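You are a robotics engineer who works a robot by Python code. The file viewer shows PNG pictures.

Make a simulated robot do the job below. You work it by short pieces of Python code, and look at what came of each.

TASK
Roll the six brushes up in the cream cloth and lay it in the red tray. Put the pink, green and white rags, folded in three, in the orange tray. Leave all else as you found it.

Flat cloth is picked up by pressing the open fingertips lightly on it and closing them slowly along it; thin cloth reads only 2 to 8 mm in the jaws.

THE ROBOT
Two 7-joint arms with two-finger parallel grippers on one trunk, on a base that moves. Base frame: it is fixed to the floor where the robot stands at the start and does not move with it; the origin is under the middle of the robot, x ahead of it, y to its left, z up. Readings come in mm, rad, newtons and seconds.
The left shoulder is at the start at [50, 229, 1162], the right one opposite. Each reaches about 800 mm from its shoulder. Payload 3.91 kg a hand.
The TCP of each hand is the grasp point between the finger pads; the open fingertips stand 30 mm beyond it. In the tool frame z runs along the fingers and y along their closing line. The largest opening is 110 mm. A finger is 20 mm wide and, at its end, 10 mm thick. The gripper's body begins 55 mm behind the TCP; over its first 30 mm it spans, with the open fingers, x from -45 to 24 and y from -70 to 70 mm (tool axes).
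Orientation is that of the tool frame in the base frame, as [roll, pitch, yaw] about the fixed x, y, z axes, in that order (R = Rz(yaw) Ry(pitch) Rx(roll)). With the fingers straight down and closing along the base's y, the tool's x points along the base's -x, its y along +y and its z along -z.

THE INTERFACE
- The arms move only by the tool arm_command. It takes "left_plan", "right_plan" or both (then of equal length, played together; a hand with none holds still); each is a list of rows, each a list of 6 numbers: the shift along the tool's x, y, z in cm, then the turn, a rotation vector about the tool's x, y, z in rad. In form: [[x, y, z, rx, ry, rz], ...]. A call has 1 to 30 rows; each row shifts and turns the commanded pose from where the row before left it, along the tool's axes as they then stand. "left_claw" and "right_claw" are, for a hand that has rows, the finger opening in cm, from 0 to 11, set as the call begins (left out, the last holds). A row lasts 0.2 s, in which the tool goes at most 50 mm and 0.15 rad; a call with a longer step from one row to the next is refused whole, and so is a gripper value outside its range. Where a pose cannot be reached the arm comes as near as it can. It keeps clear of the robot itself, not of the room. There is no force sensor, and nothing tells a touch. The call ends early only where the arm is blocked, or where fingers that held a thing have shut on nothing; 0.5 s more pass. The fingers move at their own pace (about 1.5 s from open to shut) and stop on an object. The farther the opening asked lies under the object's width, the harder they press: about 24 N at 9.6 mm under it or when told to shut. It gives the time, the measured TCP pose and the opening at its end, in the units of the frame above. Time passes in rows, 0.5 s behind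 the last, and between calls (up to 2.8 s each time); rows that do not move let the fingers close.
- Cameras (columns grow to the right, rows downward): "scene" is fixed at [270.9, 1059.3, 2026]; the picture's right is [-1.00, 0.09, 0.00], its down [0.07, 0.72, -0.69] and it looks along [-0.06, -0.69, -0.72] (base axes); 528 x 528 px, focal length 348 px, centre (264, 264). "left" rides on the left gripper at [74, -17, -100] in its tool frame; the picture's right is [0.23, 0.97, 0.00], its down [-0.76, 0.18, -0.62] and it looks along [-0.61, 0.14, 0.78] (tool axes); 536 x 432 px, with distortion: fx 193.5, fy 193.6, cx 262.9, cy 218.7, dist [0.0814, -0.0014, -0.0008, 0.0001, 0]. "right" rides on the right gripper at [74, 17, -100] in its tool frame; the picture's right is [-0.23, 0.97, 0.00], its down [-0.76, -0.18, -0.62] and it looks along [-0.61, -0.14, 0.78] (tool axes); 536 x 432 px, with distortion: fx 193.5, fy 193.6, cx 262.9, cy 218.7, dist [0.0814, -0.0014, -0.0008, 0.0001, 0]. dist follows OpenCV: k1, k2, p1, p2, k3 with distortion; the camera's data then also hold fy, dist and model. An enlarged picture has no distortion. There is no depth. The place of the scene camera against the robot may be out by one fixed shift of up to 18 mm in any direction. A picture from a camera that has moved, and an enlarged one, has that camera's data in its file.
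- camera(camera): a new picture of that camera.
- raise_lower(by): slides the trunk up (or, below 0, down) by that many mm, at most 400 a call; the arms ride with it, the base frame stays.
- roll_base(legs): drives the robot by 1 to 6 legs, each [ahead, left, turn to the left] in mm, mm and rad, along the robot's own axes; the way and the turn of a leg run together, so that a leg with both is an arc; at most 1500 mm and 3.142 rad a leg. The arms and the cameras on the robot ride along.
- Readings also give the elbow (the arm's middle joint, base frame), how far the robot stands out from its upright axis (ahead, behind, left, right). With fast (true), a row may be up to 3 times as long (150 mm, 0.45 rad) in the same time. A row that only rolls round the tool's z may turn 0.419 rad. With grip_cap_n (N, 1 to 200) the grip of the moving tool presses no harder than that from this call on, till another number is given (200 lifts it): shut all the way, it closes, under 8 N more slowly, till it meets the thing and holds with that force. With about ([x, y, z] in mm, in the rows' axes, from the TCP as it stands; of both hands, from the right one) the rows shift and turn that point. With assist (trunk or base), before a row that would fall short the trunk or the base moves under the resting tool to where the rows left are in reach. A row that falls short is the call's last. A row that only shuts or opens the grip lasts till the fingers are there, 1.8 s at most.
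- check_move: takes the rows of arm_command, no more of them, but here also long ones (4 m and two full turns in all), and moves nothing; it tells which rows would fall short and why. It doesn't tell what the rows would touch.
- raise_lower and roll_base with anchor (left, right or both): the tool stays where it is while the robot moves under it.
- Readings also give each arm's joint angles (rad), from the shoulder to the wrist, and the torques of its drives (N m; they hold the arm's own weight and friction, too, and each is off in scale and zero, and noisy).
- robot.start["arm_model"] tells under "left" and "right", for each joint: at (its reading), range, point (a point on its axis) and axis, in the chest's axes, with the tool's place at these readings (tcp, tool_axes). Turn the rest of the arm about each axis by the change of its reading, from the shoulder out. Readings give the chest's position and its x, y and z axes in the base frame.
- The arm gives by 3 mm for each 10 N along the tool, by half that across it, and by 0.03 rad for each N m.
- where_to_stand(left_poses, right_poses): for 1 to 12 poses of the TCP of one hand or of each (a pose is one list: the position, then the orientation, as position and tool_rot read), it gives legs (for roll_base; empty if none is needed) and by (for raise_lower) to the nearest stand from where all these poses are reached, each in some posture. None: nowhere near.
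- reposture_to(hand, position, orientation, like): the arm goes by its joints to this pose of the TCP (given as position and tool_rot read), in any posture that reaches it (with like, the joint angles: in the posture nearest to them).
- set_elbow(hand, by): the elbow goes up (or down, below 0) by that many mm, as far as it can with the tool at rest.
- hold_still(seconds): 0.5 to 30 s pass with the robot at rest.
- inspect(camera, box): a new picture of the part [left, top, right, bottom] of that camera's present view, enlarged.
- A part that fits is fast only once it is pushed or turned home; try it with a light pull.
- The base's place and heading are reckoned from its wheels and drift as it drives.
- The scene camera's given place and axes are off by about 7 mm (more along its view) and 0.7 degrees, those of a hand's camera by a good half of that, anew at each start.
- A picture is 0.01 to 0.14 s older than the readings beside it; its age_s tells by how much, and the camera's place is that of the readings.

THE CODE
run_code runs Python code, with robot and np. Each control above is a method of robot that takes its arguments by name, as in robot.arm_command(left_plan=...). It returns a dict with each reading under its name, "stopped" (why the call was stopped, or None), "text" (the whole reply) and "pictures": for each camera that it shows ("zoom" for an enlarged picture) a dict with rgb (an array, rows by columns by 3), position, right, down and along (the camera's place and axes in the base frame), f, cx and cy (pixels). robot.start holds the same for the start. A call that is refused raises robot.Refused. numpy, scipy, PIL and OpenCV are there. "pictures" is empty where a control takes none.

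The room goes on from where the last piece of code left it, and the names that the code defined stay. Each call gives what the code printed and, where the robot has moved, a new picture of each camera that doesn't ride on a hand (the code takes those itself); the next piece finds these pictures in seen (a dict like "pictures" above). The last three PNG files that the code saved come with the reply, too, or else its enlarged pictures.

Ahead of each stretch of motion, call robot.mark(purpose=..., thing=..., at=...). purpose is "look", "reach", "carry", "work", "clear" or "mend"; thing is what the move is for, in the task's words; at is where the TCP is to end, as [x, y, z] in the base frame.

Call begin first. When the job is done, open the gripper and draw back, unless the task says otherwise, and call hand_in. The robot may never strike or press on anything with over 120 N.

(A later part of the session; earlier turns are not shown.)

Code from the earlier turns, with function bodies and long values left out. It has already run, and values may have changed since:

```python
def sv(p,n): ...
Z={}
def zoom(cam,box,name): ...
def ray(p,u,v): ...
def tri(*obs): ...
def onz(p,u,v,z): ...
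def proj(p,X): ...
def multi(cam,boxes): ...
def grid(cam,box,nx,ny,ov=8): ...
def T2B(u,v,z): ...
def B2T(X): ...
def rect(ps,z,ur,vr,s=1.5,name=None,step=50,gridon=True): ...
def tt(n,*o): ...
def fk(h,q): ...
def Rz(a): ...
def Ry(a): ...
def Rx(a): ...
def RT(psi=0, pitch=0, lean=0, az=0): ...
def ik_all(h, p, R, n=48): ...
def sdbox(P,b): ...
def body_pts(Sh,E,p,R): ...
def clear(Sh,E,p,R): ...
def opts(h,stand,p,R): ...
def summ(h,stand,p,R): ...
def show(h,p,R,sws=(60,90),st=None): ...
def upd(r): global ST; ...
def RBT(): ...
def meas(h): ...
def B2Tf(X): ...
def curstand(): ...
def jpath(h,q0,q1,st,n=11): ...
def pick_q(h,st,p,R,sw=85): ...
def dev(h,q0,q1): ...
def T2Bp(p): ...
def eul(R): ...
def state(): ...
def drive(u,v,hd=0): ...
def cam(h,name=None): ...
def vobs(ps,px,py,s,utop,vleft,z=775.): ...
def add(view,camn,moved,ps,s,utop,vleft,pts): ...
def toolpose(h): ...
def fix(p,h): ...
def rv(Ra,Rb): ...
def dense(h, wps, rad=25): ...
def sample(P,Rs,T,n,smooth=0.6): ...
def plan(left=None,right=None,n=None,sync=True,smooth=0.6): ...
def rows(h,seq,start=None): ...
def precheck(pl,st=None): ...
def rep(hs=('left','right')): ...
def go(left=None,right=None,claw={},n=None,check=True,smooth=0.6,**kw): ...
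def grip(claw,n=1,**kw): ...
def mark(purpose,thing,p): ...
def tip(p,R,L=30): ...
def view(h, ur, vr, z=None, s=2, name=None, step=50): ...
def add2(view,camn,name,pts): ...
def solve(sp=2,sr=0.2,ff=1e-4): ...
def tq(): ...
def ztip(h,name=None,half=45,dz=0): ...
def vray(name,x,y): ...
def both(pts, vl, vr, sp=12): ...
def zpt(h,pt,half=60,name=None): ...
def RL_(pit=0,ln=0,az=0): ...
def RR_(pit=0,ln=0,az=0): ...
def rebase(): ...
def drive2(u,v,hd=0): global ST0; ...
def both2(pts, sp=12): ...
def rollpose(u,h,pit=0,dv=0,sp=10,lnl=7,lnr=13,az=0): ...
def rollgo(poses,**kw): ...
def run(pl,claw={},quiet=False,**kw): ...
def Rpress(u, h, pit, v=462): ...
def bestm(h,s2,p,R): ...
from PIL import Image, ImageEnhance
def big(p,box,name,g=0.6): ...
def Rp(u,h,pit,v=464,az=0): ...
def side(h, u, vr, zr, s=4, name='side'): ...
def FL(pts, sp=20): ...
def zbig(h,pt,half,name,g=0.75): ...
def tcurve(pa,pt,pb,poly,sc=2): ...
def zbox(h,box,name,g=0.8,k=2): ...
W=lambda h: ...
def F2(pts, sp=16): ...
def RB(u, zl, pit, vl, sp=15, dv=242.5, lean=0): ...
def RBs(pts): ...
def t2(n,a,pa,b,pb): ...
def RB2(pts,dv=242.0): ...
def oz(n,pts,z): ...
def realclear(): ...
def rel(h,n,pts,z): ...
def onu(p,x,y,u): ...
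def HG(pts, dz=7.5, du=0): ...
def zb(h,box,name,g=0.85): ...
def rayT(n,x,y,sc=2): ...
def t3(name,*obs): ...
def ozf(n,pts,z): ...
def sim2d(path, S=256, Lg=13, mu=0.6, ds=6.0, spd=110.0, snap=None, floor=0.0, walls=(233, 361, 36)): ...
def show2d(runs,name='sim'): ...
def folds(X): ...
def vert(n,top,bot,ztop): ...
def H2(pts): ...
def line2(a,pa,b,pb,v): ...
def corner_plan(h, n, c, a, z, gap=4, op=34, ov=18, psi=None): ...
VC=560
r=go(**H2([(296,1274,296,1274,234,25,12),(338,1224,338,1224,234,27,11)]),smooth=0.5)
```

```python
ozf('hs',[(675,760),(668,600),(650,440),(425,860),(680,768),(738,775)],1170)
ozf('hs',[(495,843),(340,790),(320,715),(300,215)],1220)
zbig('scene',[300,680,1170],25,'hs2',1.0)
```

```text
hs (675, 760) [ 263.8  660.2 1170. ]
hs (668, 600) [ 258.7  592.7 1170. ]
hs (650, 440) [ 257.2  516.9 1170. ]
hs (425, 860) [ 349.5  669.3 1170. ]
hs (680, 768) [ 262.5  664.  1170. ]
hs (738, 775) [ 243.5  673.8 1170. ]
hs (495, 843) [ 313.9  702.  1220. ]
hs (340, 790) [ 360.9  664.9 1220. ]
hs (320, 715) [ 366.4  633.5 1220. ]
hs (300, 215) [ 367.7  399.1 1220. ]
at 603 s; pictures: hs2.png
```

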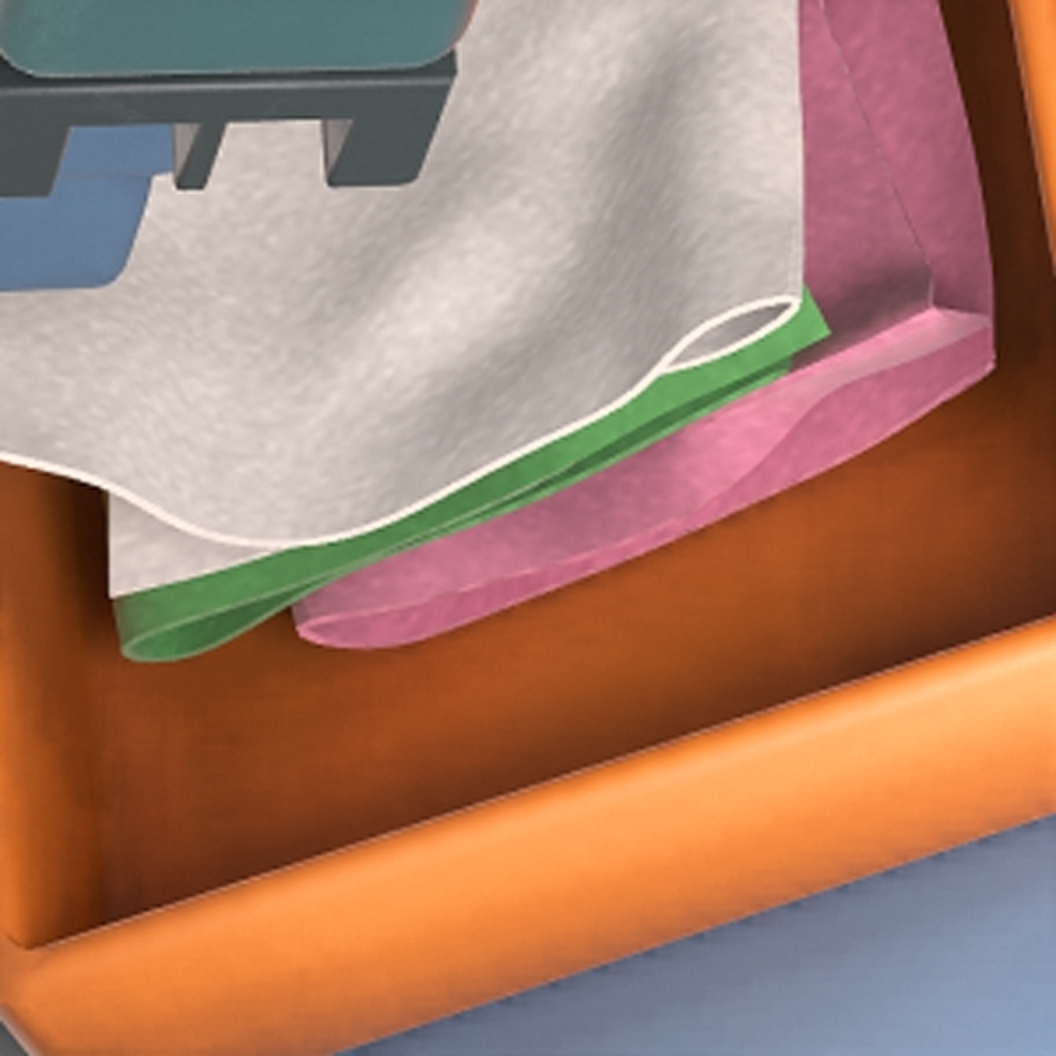

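```python
mark('work','white rag',[267,560,1180])
r=go(**H2([(335,1209,335,1209,234,24,9),(304,1196,304,1196,234,16,10),(270,1181,268,1181,234,7,8)]),smooth=0.5)
print(r['stopped']);print(state())
zbig('scene',[300,560,1180],60,'hs',1.0)
cam('left','hl');cam('right','hr')
```

```text
left 9 rows; min clearance (31, 'wall', 0, 95) min margin 0.41 end q [ 1.94  0.84 -1.74  1.53  1.74 -1.6   0.68]
right 9 rows; min clearance (31, 'wall', 0, 110) min margin 0.41 end q [ 1.96  0.02 -1.75  1.12  1.88 -1.53  1.07]
 t605.1 left [ 266.9  673.4 1208.6] err [ 0.6 -3.6 -2.2] [ 0.2  0.5 -0.2] w 2.0 q [ 2.    0.81 -1.82  1.52  1.78 -1.56  0.68] Ez 1368 zc 1280
 t605.1 right [ 262.7  442.9 1217.6] err [-1.6 -0.1 -0.7] [ 0.1  0.3 -0.1] w 1.7 q [ 1.91  0.03 -1.68  1.13  1.82 -1.57  1.09] Ez 1382 zc 1280
None
t 605.1 stand [-258.   407.5   -0.3 1279.7] stopped None
  left [ 266.9  673.4 1208.6] z [ 0.11  0.   -0.99] y [0.01 1.   0.  ] w 2.0 q [ 2.    0.81 -1.82  1.52  1.78 -1.56  0.68] E [   2.  848. 1368.]
  right [ 262.7  442.9 1217.6] z [ 0.12  0.   -0.99] y [0.01 1.   0.  ] w 1.7 q [ 1.91  0.03 -1.68  1.13  1.82 -1.57  1.09] E [  84.  187. 1382.]
None
at 605 s; pictures: scene, hs.png, hl.png, hr.png
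```

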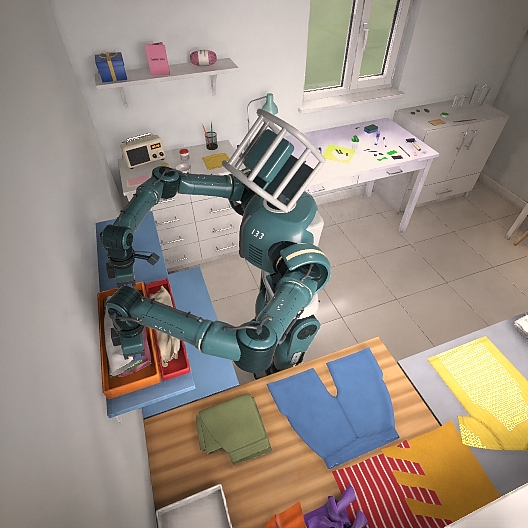

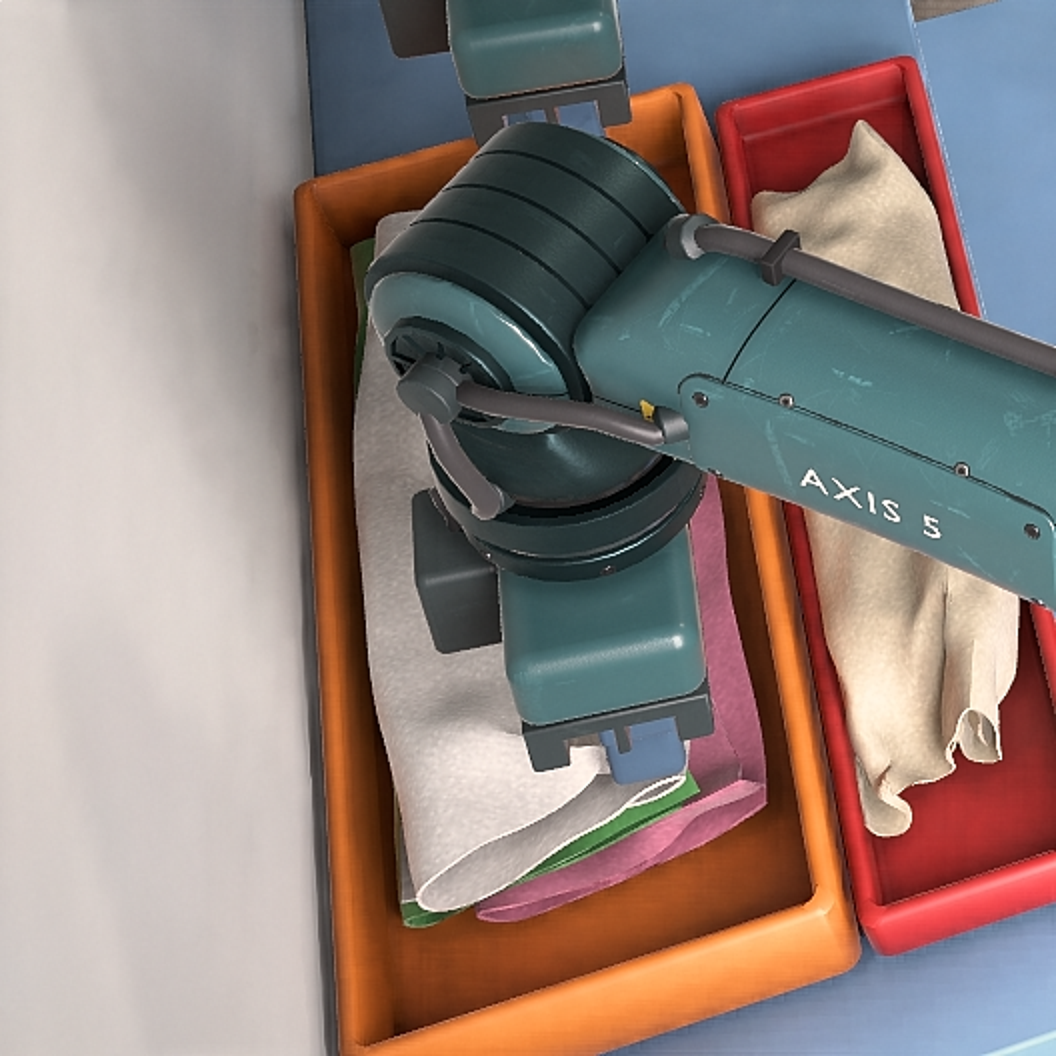

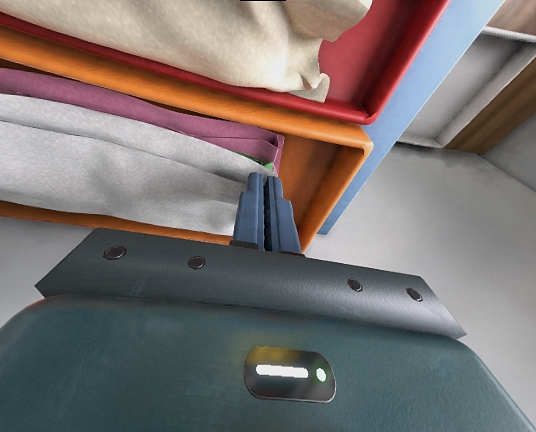

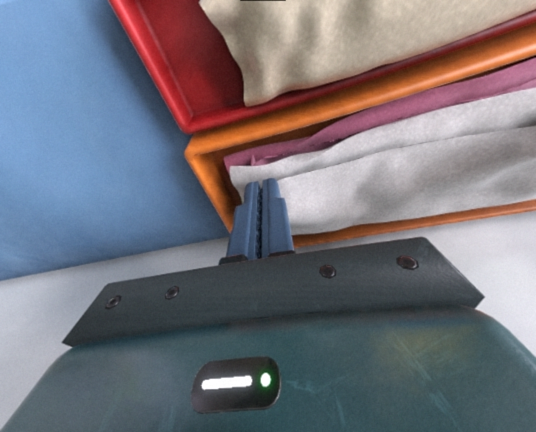

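```python
zb('left',[0,70,330,270],'zl',1.0)
zb('right',[200,70,536,270],'zr',1.0)
zbig('scene',[300,670,1170],25,'hs2',1.0)
ozf('hs',[(420,900),(380,720),(355,470),(385,213),(685,780)],1170)
```

```text
hs (420, 900) [ 343.7  672.2 1170. ]
hs (380, 720) [ 351.9  606.2 1170. ]
hs (355, 470) [ 355.1  507.6 1170. ]
hs (385, 213) [ 340.3  398.2 1170. ]
hs (685, 780) [ 265.4  659.3 1170. ]
at 605 s; pictures: zl.png, zr.png, hs2.png
```

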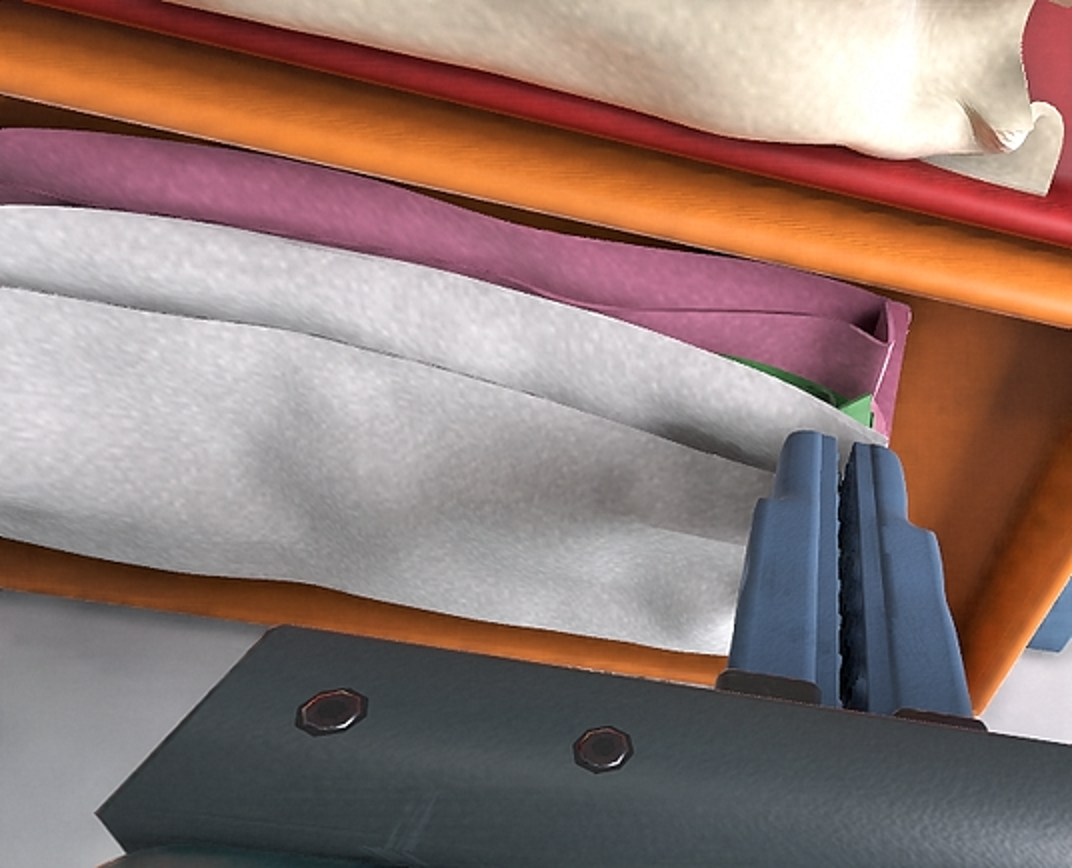

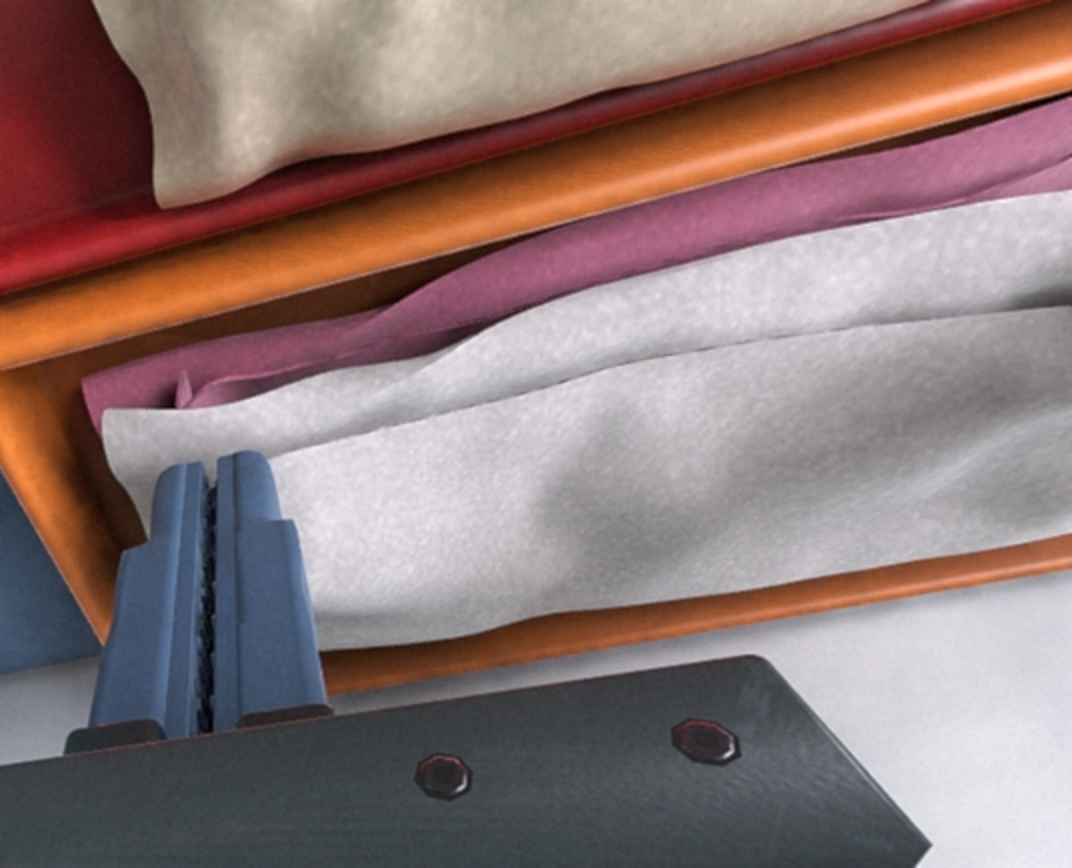

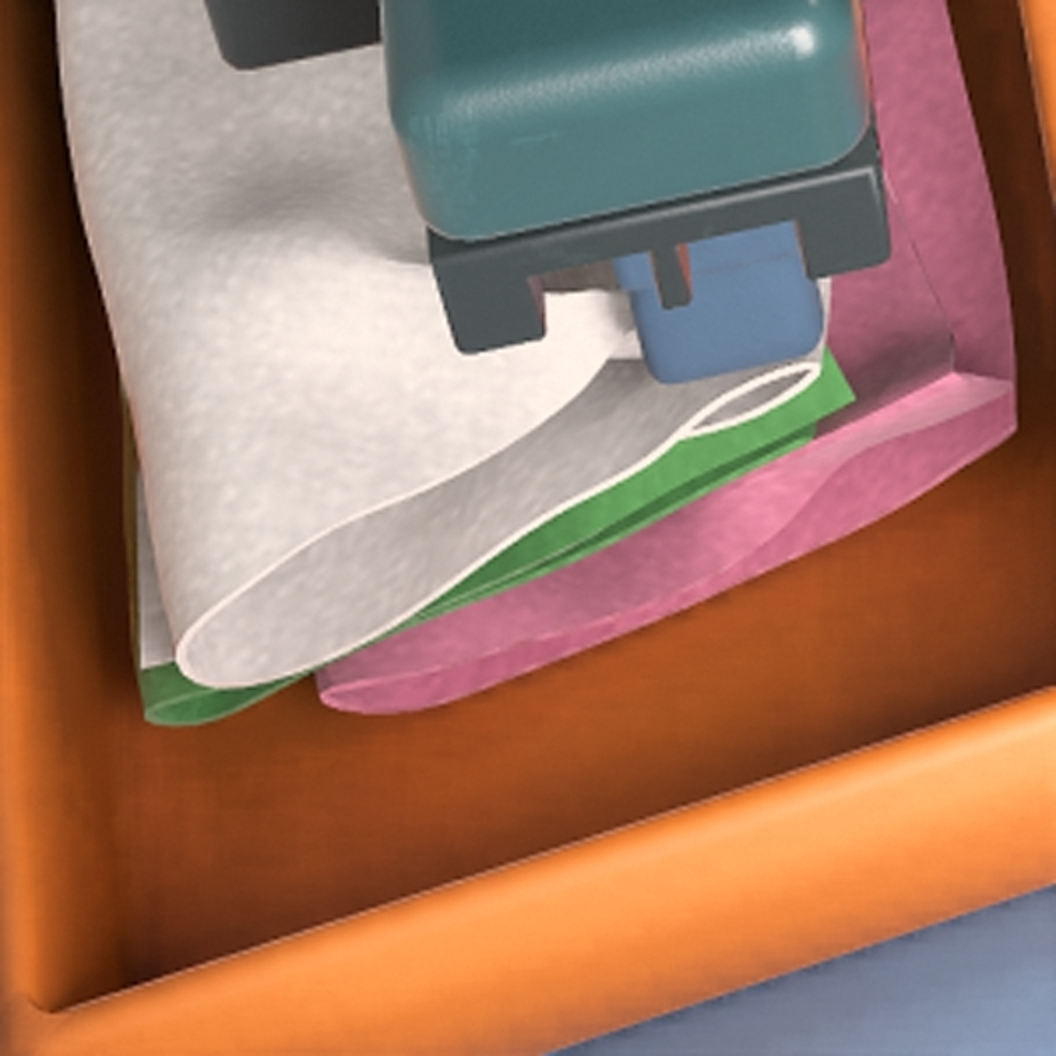

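```python
ozf('zl',[(0,285),(300,335),(550,395),(770,470)],1172)
ozf('zl',[(0,207),(400,265),(650,330),(880,440)],1166)
ozf('zl',[(0,537),(300,585),(720,655)],1172)
ozf('zr',[(280,455),(620,367),(1060,305)],1179)
ozf('zr',[(105,410),(440,350),(800,235),(1060,190)],1173)
ozf('zr',[(330,648),(700,600),(1060,535)],1179)
```

```text
zl (0, 285) [ 270.   512.7 1172. ]
zl (300, 335) [ 267.6  565.3 1172. ]
zl (550, 395) [ 269.8  612.6 1172. ]
zl (770, 470) [ 277.8  660.2 1172. ]
zl (0, 207) [ 257.6  515.1 1166. ]
zl (400, 265) [ 251.8  584.5 1166. ]
zl (650, 330) [ 253.9  631.5 1166. ]
zl (880, 440) [ 268.1  683.5 1166. ]
zl (0, 537) [ 344.8  471.3 1172. ]
zl (300, 585) [ 345.3  541.7 1172. ]
zl (720, 655) [ 347.5  655.9 1172. ]
zr (280, 455) [ 265.9  456.4 1179. ]
zr (620, 367) [ 262.  528. 1179.]
zr (1060, 305) [ 269.2  610.1 1179. ]
zr (105, 410) [ 248.8  420.4 1173. ]
zr (440, 350) [ 252.6  493.2 1173. ]
zr (800, 235) [ 245.7  559.7 1173. ]
zr (1060, 190) [ 248.7  603.6 1173. ]
zr (330, 648) [ 336.3  459.4 1179. ]
zr (700, 600) [ 342.1  562.6 1179. ]
zr (1060, 535) [ 339.6  648.3 1179. ]
at 605 s; pictures: none, as the robot has not moved
```

```python
mark('work','white rag',[259,560,1176])
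r=go(**H2([(260,1176,258,1175,236,4,6)]),smooth=0.5)
print(r['stopped']);print(state());print(tq())
zb('left',[0,70,330,270],'zl',1.0)
zb('right',[200,70,536,270],'zr',1.0)
zbig('scene',[300,670,1170],25,'hs2',1.0)
```

```text
left 2 rows; min clearance (69, 'wall', 1, 100) min margin 0.43 end q [ 2.02  0.82 -1.86  1.53  1.83 -1.57  0.67]
right 2 rows; min clearance (71, 'wall', 1, 105) min margin 0.41 end q [ 1.9   0.03 -1.68  1.13  1.85 -1.59  1.08]
 t605.8 left [ 259.2  674.6 1204.2] err [ 1.3 -3.4 -1.7] [ 0.2  0.3 -0.6] w 2.0 q [ 1.98  0.82 -1.82  1.52  1.8  -1.59  0.67] Ez 1367 zc 1281
 t605.8 right [ 254.8  442.6 1211.6] err [-1.1  0.6 -0.8] [0.1 0.2 0. ] w 1.7 q [ 1.91  0.03 -1.69  1.13  1.86 -1.58  1.09] Ez 1381 zc 1281
None
t 605.8 stand [-258.1  407.5   -0.3 1280.6] stopped None
  left [ 259.2  674.6 1204.2] z [ 0.07  0.   -1.  ] y [0.02 1.   0.  ] w 2.0 q [ 1.98  0.82 -1.82  1.52  1.8  -1.59  0.67] E [   3.  848. 1367.]
  right [ 254.8  442.6 1211.6] z [ 0.07  0.   -1.  ] y [0. 1. 0.] w 1.7 q [ 1.91  0.03 -1.69  1.13  1.86 -1.58  1.09] E [  85.  186. 1381.]
None
  tq {'left': [12.22, -2.15, 6.47, -1.64, -0.03, -0.21, -0.03], 'right': [19.32, 1.34, 3.65, -2.42, -0.12, -0.02, 0.08]}
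None
at 606 s; pictures: scene, zl.png, zr.png, hs2.png
```

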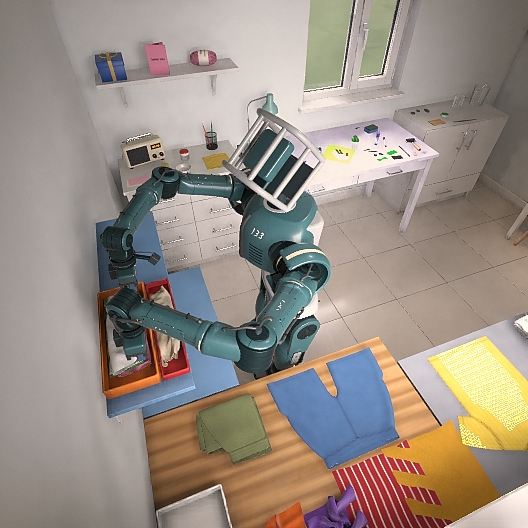

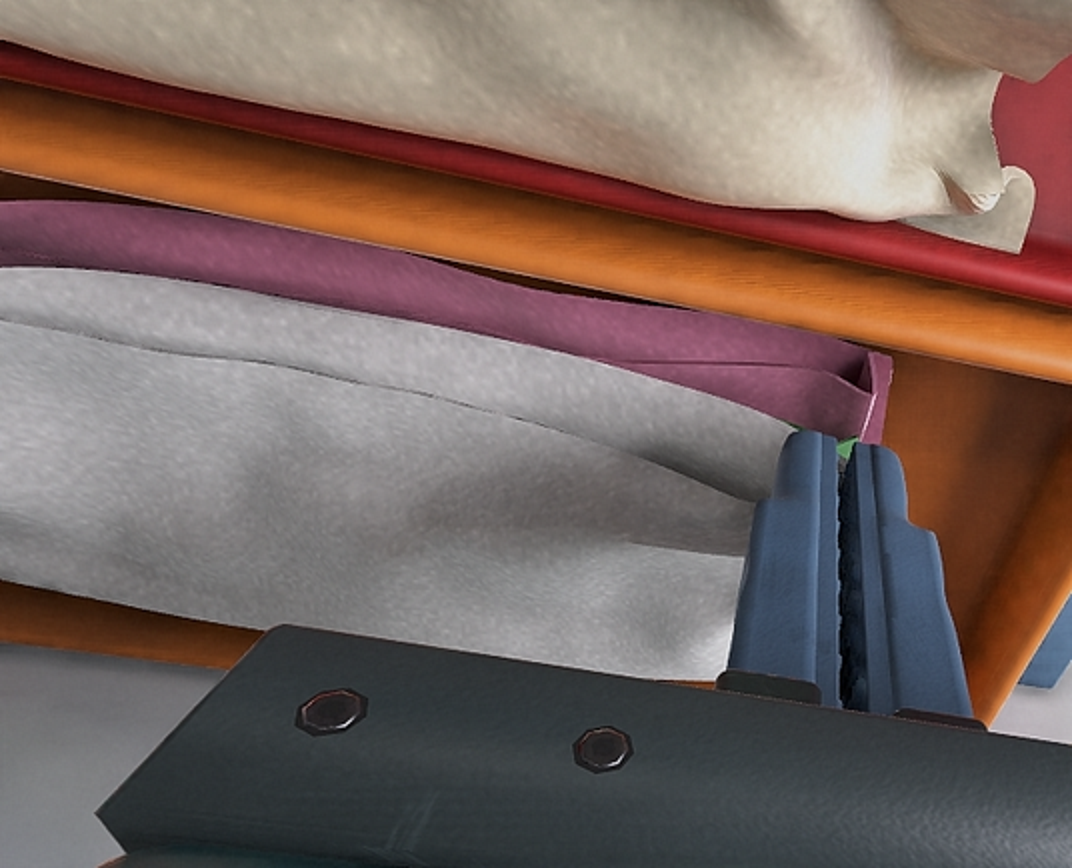

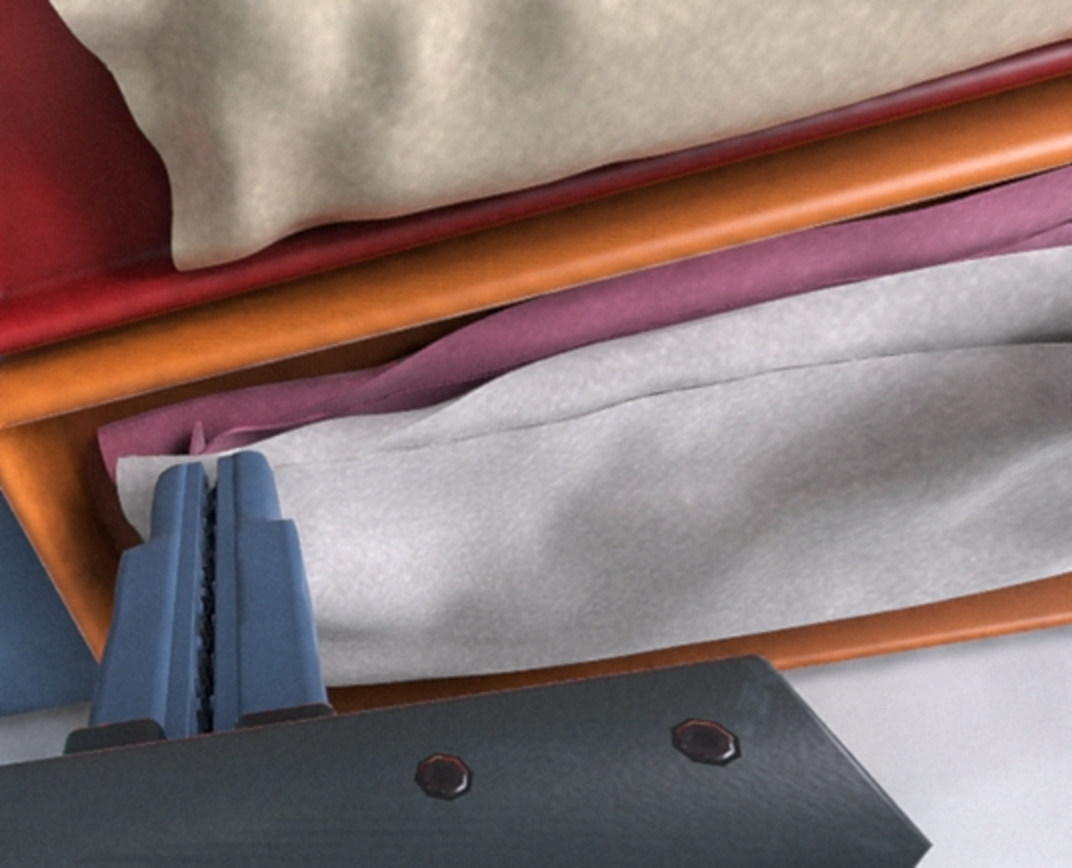

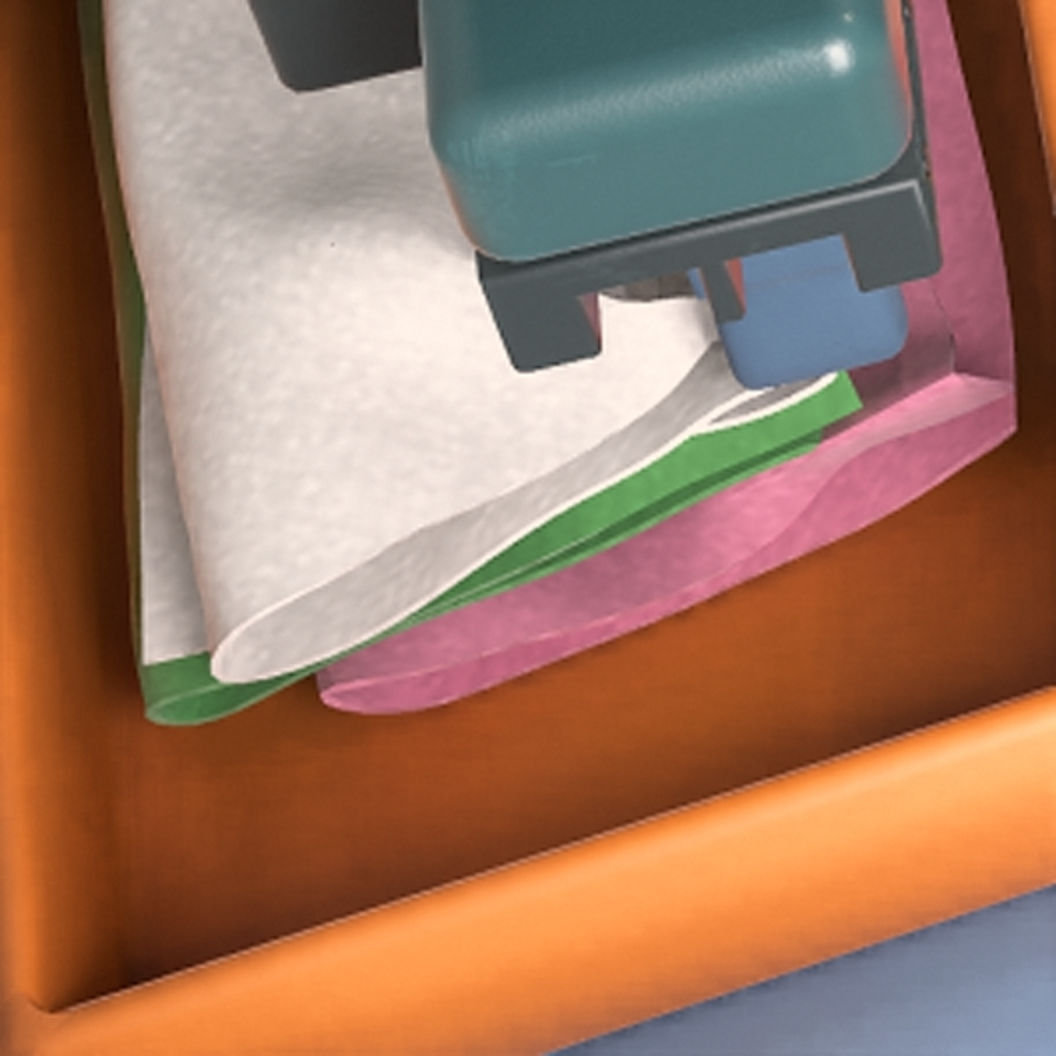

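```python
mark('clear','white rag',[256,560,1215])
r=go(**H2([(260,1177,258,1176,238,4,1),(260,1180,258,1179,244,4,2),(258,1192,256,1191,250,4,6),(254,1215,252,1215,252,4,12)]),claw={'left':26,'right':26},smooth=0.4)
print(r['stopped']);print(state())
zb('left',[0,70,330,270],'zl',1.0)
zb('right',[200,70,536,270],'zr',1.0)
zbig('scene',[300,670,1170],25,'hs2',1.0)
```

```text
left 8 rows; min clearance (69, 'wall', 0, 100) min margin 0.37 end q [ 2.11  0.82 -1.88  1.5   1.88 -1.64  0.64]
right 8 rows; min clearance (71, 'wall', 0, 105) min margin 0.35 end q [ 1.97  0.05 -1.65  1.12  1.89 -1.66  1.07]
 t608.3 left [ 253.4  683.1 1243.1] err [ 1.5 -2.9 -1.8] [ 0.2  0.2 -0.6] w 26.2 q [ 2.04  0.82 -1.78  1.49  1.83 -1.68  0.64] Ez 1378 zc 1280
 t608.3 right [ 248.7  434.3 1251.5] err [-1.3  0.3 -0.9] [ 0.1  0.2 -0. ] w 25.8 q [ 1.96  0.05 -1.64  1.12  1.89 -1.66  1.07] Ez 1397 zc 1280
None
t 608.3 stand [-258.   407.5   -0.3 1280.5] stopped None
  left [ 253.4  683.1 1243.1] z [ 0.07  0.   -1.  ] y [0.02 1.   0.  ] w 26.2 q [ 2.04  0.82 -1.78  1.49  1.83 -1.68  0.64] E [  -3.  850. 1378.]
  right [ 248.7  434.3 1251.5] z [ 0.07  0.   -1.  ] y [0. 1. 0.] w 25.8 q [ 1.96  0.05 -1.64  1.12  1.89 -1.66  1.07] E [  78.  181. 1397.]
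None
at 608 s; pictures: scene, zl.png, zr.png, hs2.png
```

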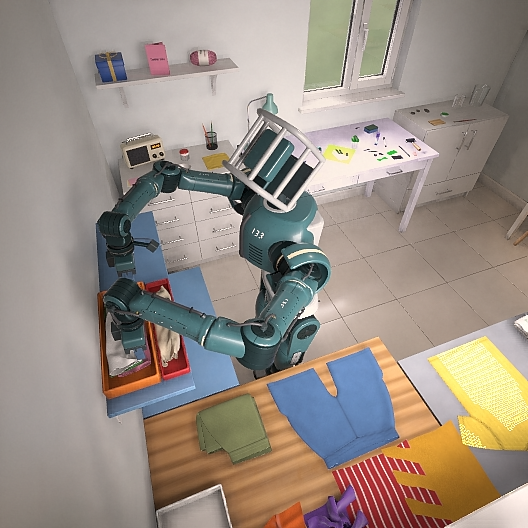

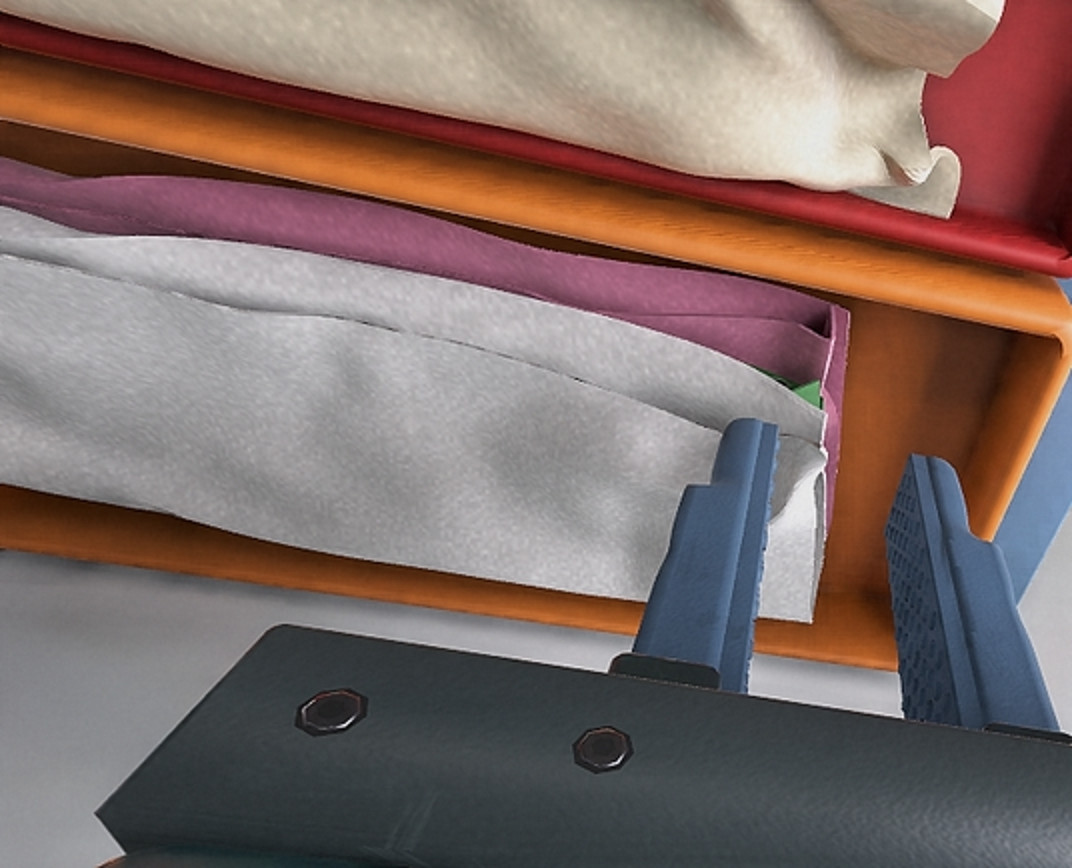

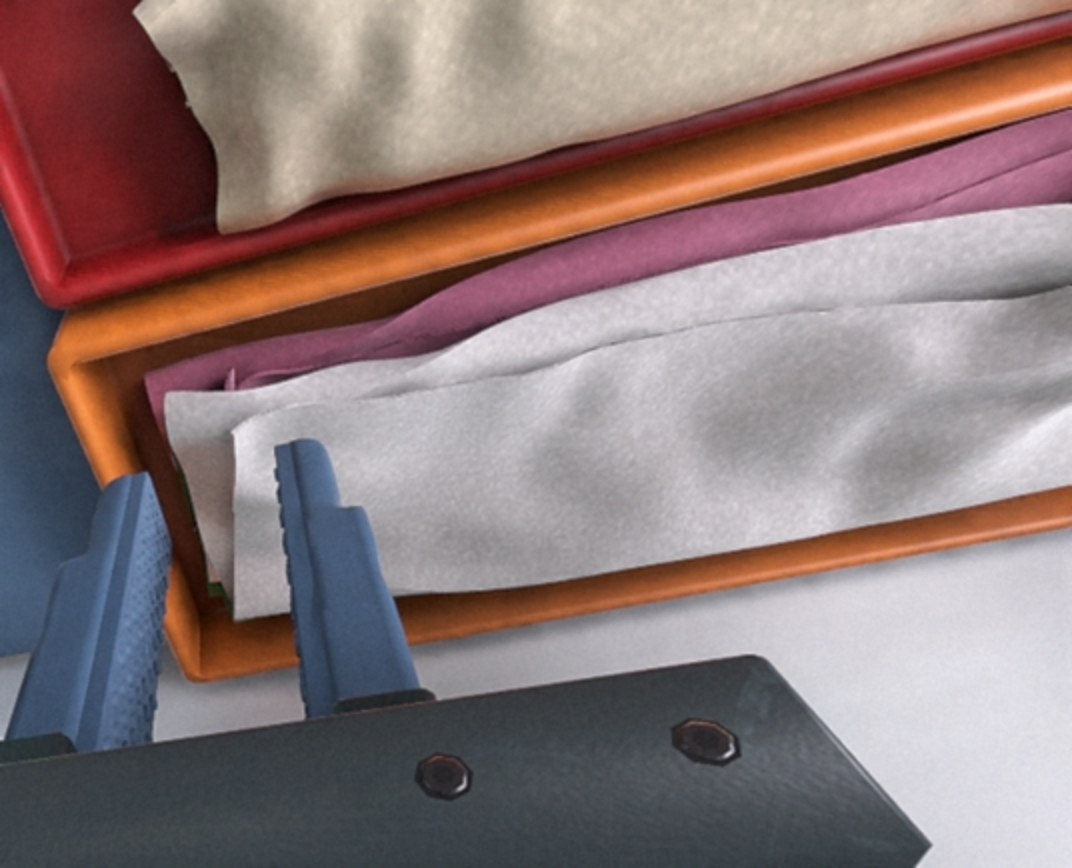

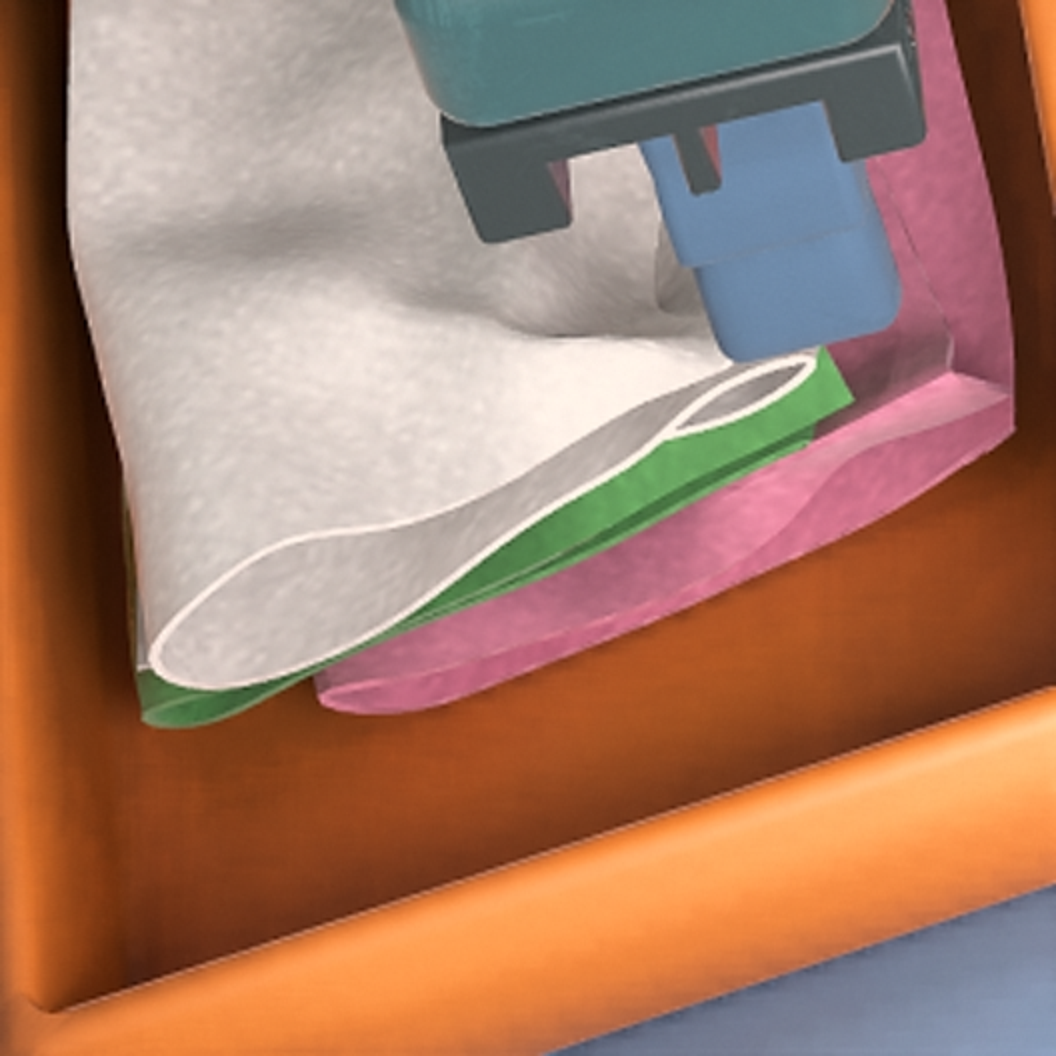

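```python
ozf('zl',[(0,255),(300,315),(580,380),(720,430),(822,445)],1170)
ozf('zl',[(0,205),(200,237),(600,315),(822,410)],1166)
ozf('zl',[(0,485),(300,545),(640,600),(812,622)],1172)
ozf('zr',[(235,432),(400,393),(620,343),(1060,290)],1179)
ozf('zr',[(167,393),(440,350),(800,243),(1060,205)],1173)
ozf('zr',[(235,618),(550,588),(800,540),(1060,487)],1179)
ozf('hs2',[(150,665),(70,200),(815,360),(735,362),(660,300)],1178)
zbig('scene',[300,560,1170],55,'hs',1.0)
```

```text
zl (0, 255) [ 267.2  486.4 1170. ]
zl (300, 315) [ 267.2  550.9 1170. ]
zl (580, 380) [ 269.7  617.7 1170. ]
zl (720, 430) [ 276.4  655.  1170. ]
zl (822, 445) [ 274.8  683.4 1170. ]
zl (0, 205) [ 257.   488.7 1166. ]
zl (200, 237) [ 254.6  530.8 1166. ]
zl (600, 315) [ 253.   622.1 1166. ]
zl (822, 410) [ 266.5  681.6 1166. ]
zl (0, 485) [ 339.8  449.6 1172. ]
zl (300, 545) [ 345.   529.6 1172. ]
zl (640, 600) [ 345.5  635.1 1172. ]
zl (812, 622) [ 343.   693.6 1172. ]
zr (235, 432) [ 260.4  435.8 1179. ]
zr (400, 393) [ 259.4  480.6 1179. ]
zr (620, 343) [ 258.8  535.2 1179. ]
zr (1060, 290) [ 269.9  636.4 1179. ]
zr (167, 393) [ 247.8  419.8 1173. ]
zr (440, 350) [ 253.   492.5 1173. ]
zr (800, 243) [ 246.4  576.1 1173. ]
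zr (1060, 205) [ 251.5  631.9 1173. ]
zr (235, 618) [ 330.3  420.5 1179. ]
zr (550, 588) [ 341.8  525.5 1179. ]
zr (800, 540) [ 339.3  600.6 1179. ]
zr (1060, 487) [ 335.6  669.6 1179. ]
hs2 (150, 665) [ 345.5  676.3 1178. ]
hs2 (70, 200) [ 351.7  606.7 1178. ]
hs2 (815, 360) [ 264.4  662.4 1178. ]
hs2 (735, 362) [ 273.9  659.2 1178. ]
hs2 (660, 300) [ 282.   647.1 1178. ]
at 608 s; pictures: hs.png
```

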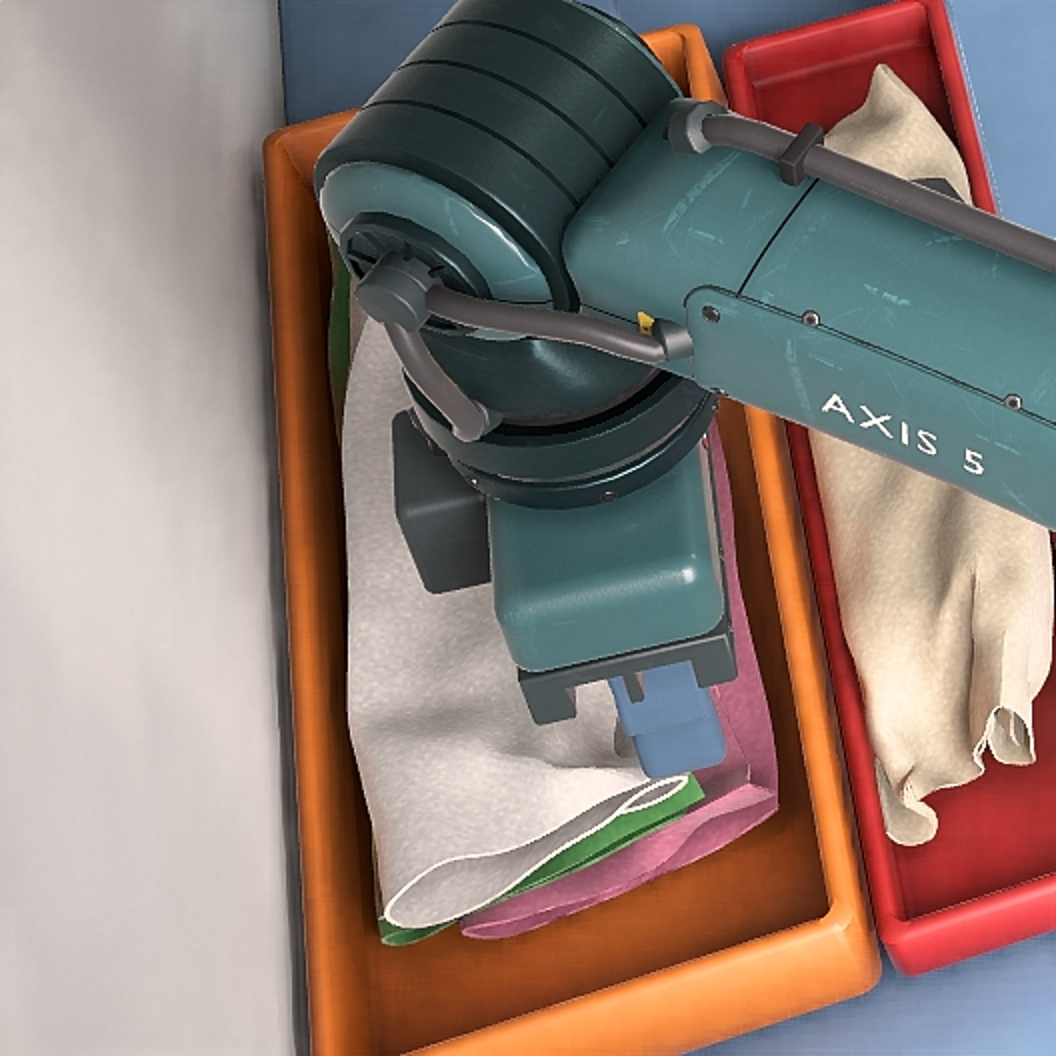

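```python
mark('clear','white rag',[90,560,1290])
P=H2([(225,1250,225,1250,262,8,25),(160,1272,160,1272,300,14,35),(95,1272,95,1272,340,20,30)])
pl=plan(P['left'],P['right'],None,smooth=0.6);precheck(pl)
```

```text
left 7 rows; min clearance (96, 'wall', 0, 95) min margin 0.11 end q [ 1.91  1.35 -1.15  2.19  1.81 -1.9   0.88]
right 7 rows; min clearance (97, 'wall', 0, 105) min margin 0.28 end q [ 2.12  0.33 -1.39  1.96  1.84 -1.73  1.66]
at 608 s; pictures: none, as the robot has not moved
```

```python
r=go(**P,claw={'left':70,'right':70})
print(r['stopped']);print(state())
zbig('scene',[270,560,1170],60,'hs',1.0)
cam('left','hl');cam('right','hr')
```

```text
left 7 rows; min clearance (96, 'wall', 0, 95) min margin 0.11 end q [ 1.91  1.35 -1.15  2.19  1.81 -1.9   0.88]
right 7 rows; min clearance (97, 'wall', 0, 105) min margin 0.28 end q [ 2.12  0.33 -1.39  1.96  1.84 -1.73  1.66]
 t610.2 left [  86.8  727.3 1299.5] err [ 2.1 -2.7 -0.7] [-0.   0.5 -0.3] w 70.4 q [ 2.37  1.36 -1.66  2.18  1.86 -1.8   0.85] Ez 1339 zc 1280
 t610.2 right [  84.1  389.4 1307.8] err [-0.7 -0.6  0.1] [ 0.1  0.2 -0.1] w 70.0 q [ 2.26  0.35 -1.52  1.96  1.93 -1.6   1.61] Ez 1470 zc 1280
None
t 610.2 stand [-258.1  407.4   -0.3 1279.9] stopped None
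  left [  86.8  727.3 1299.5] z [ 0.33 -0.   -0.94] y [ 0.01  1.   -0.  ] w 70.4 q [ 2.37  1.36 -1.66  2.18  1.86 -1.8   0.85] E [-145.  934. 1339.]
  right [  84.1  389.4 1307.8] z [ 0.34  0.   -0.94] y [0. 1. 0.] w 70.0 q [ 2.26  0.35 -1.52  1.96  1.93 -1.6   1.61] E [  20.   89. 1470.]
None
at 610 s; pictures: scene, hs.png, hl.png, hr.png
```

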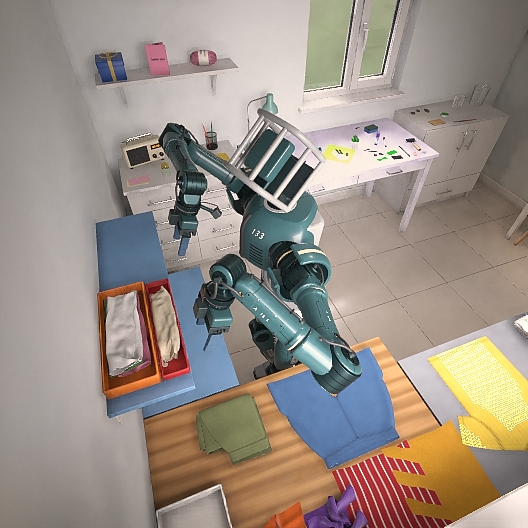

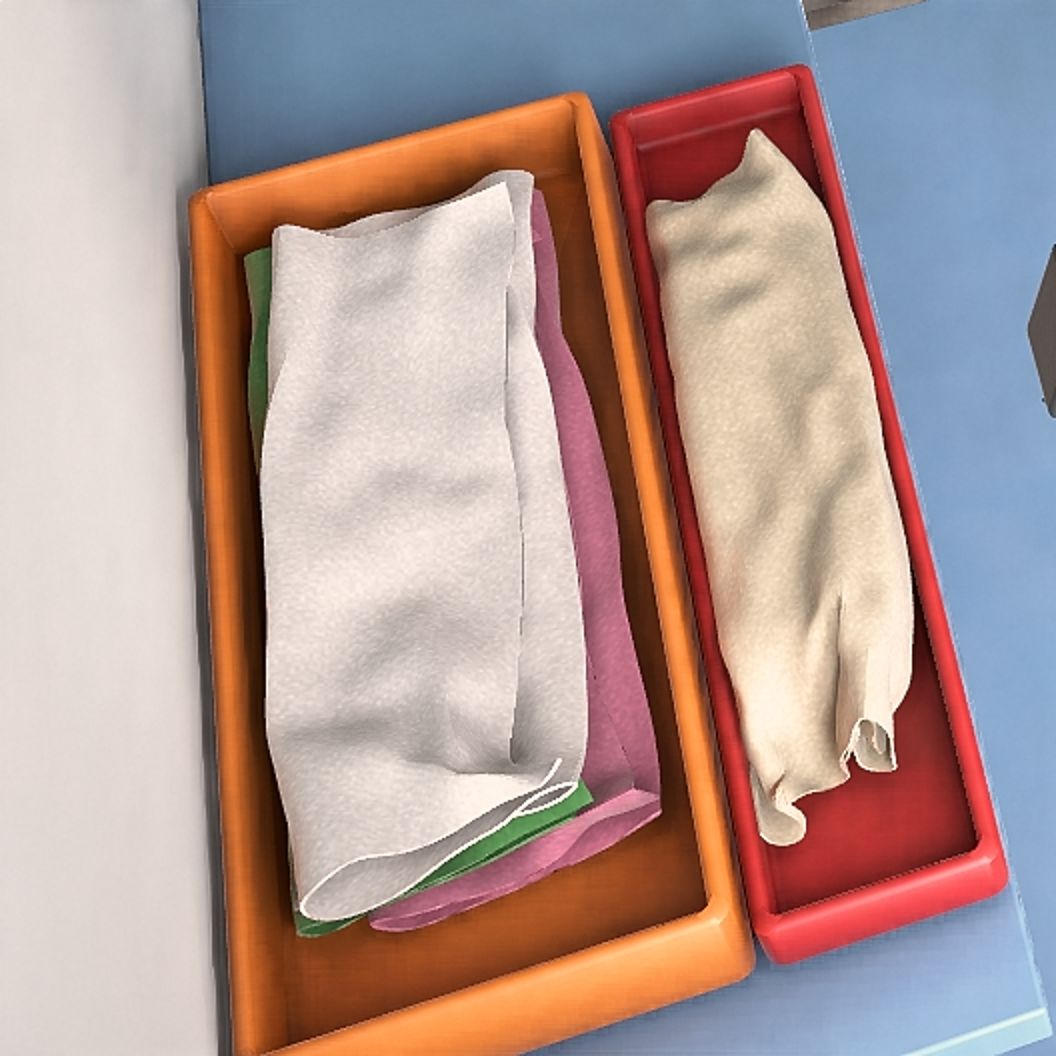

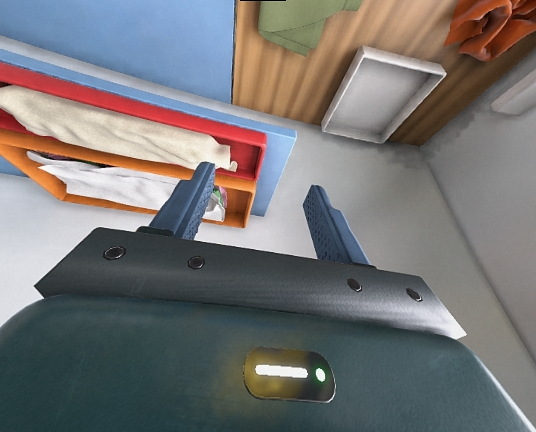

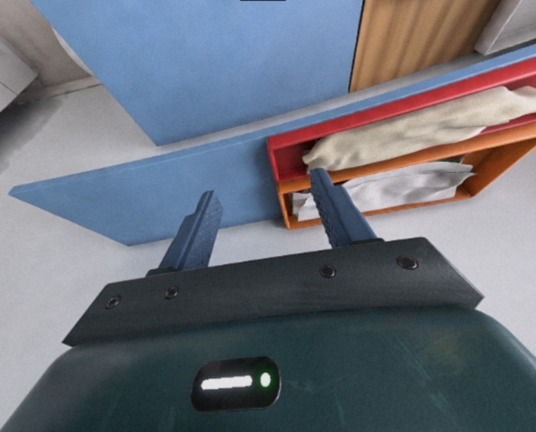

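```python
a=robot.start['pictures']['scene']['rgb'];b=robot.camera(camera='scene')['pictures']['scene']['rgb']
im=np.concatenate([a,b],1);Image.fromarray(im).resize((im.shape[1]*2,im.shape[0]*2),Image.BICUBIC).save('cmp.png')
zb('left',[0,60,300,250],'zl',1.0)
zb('right',[260,60,536,250],'zr',1.0)
```

```text
at 610 s; pictures: zl.png, zr.png
```

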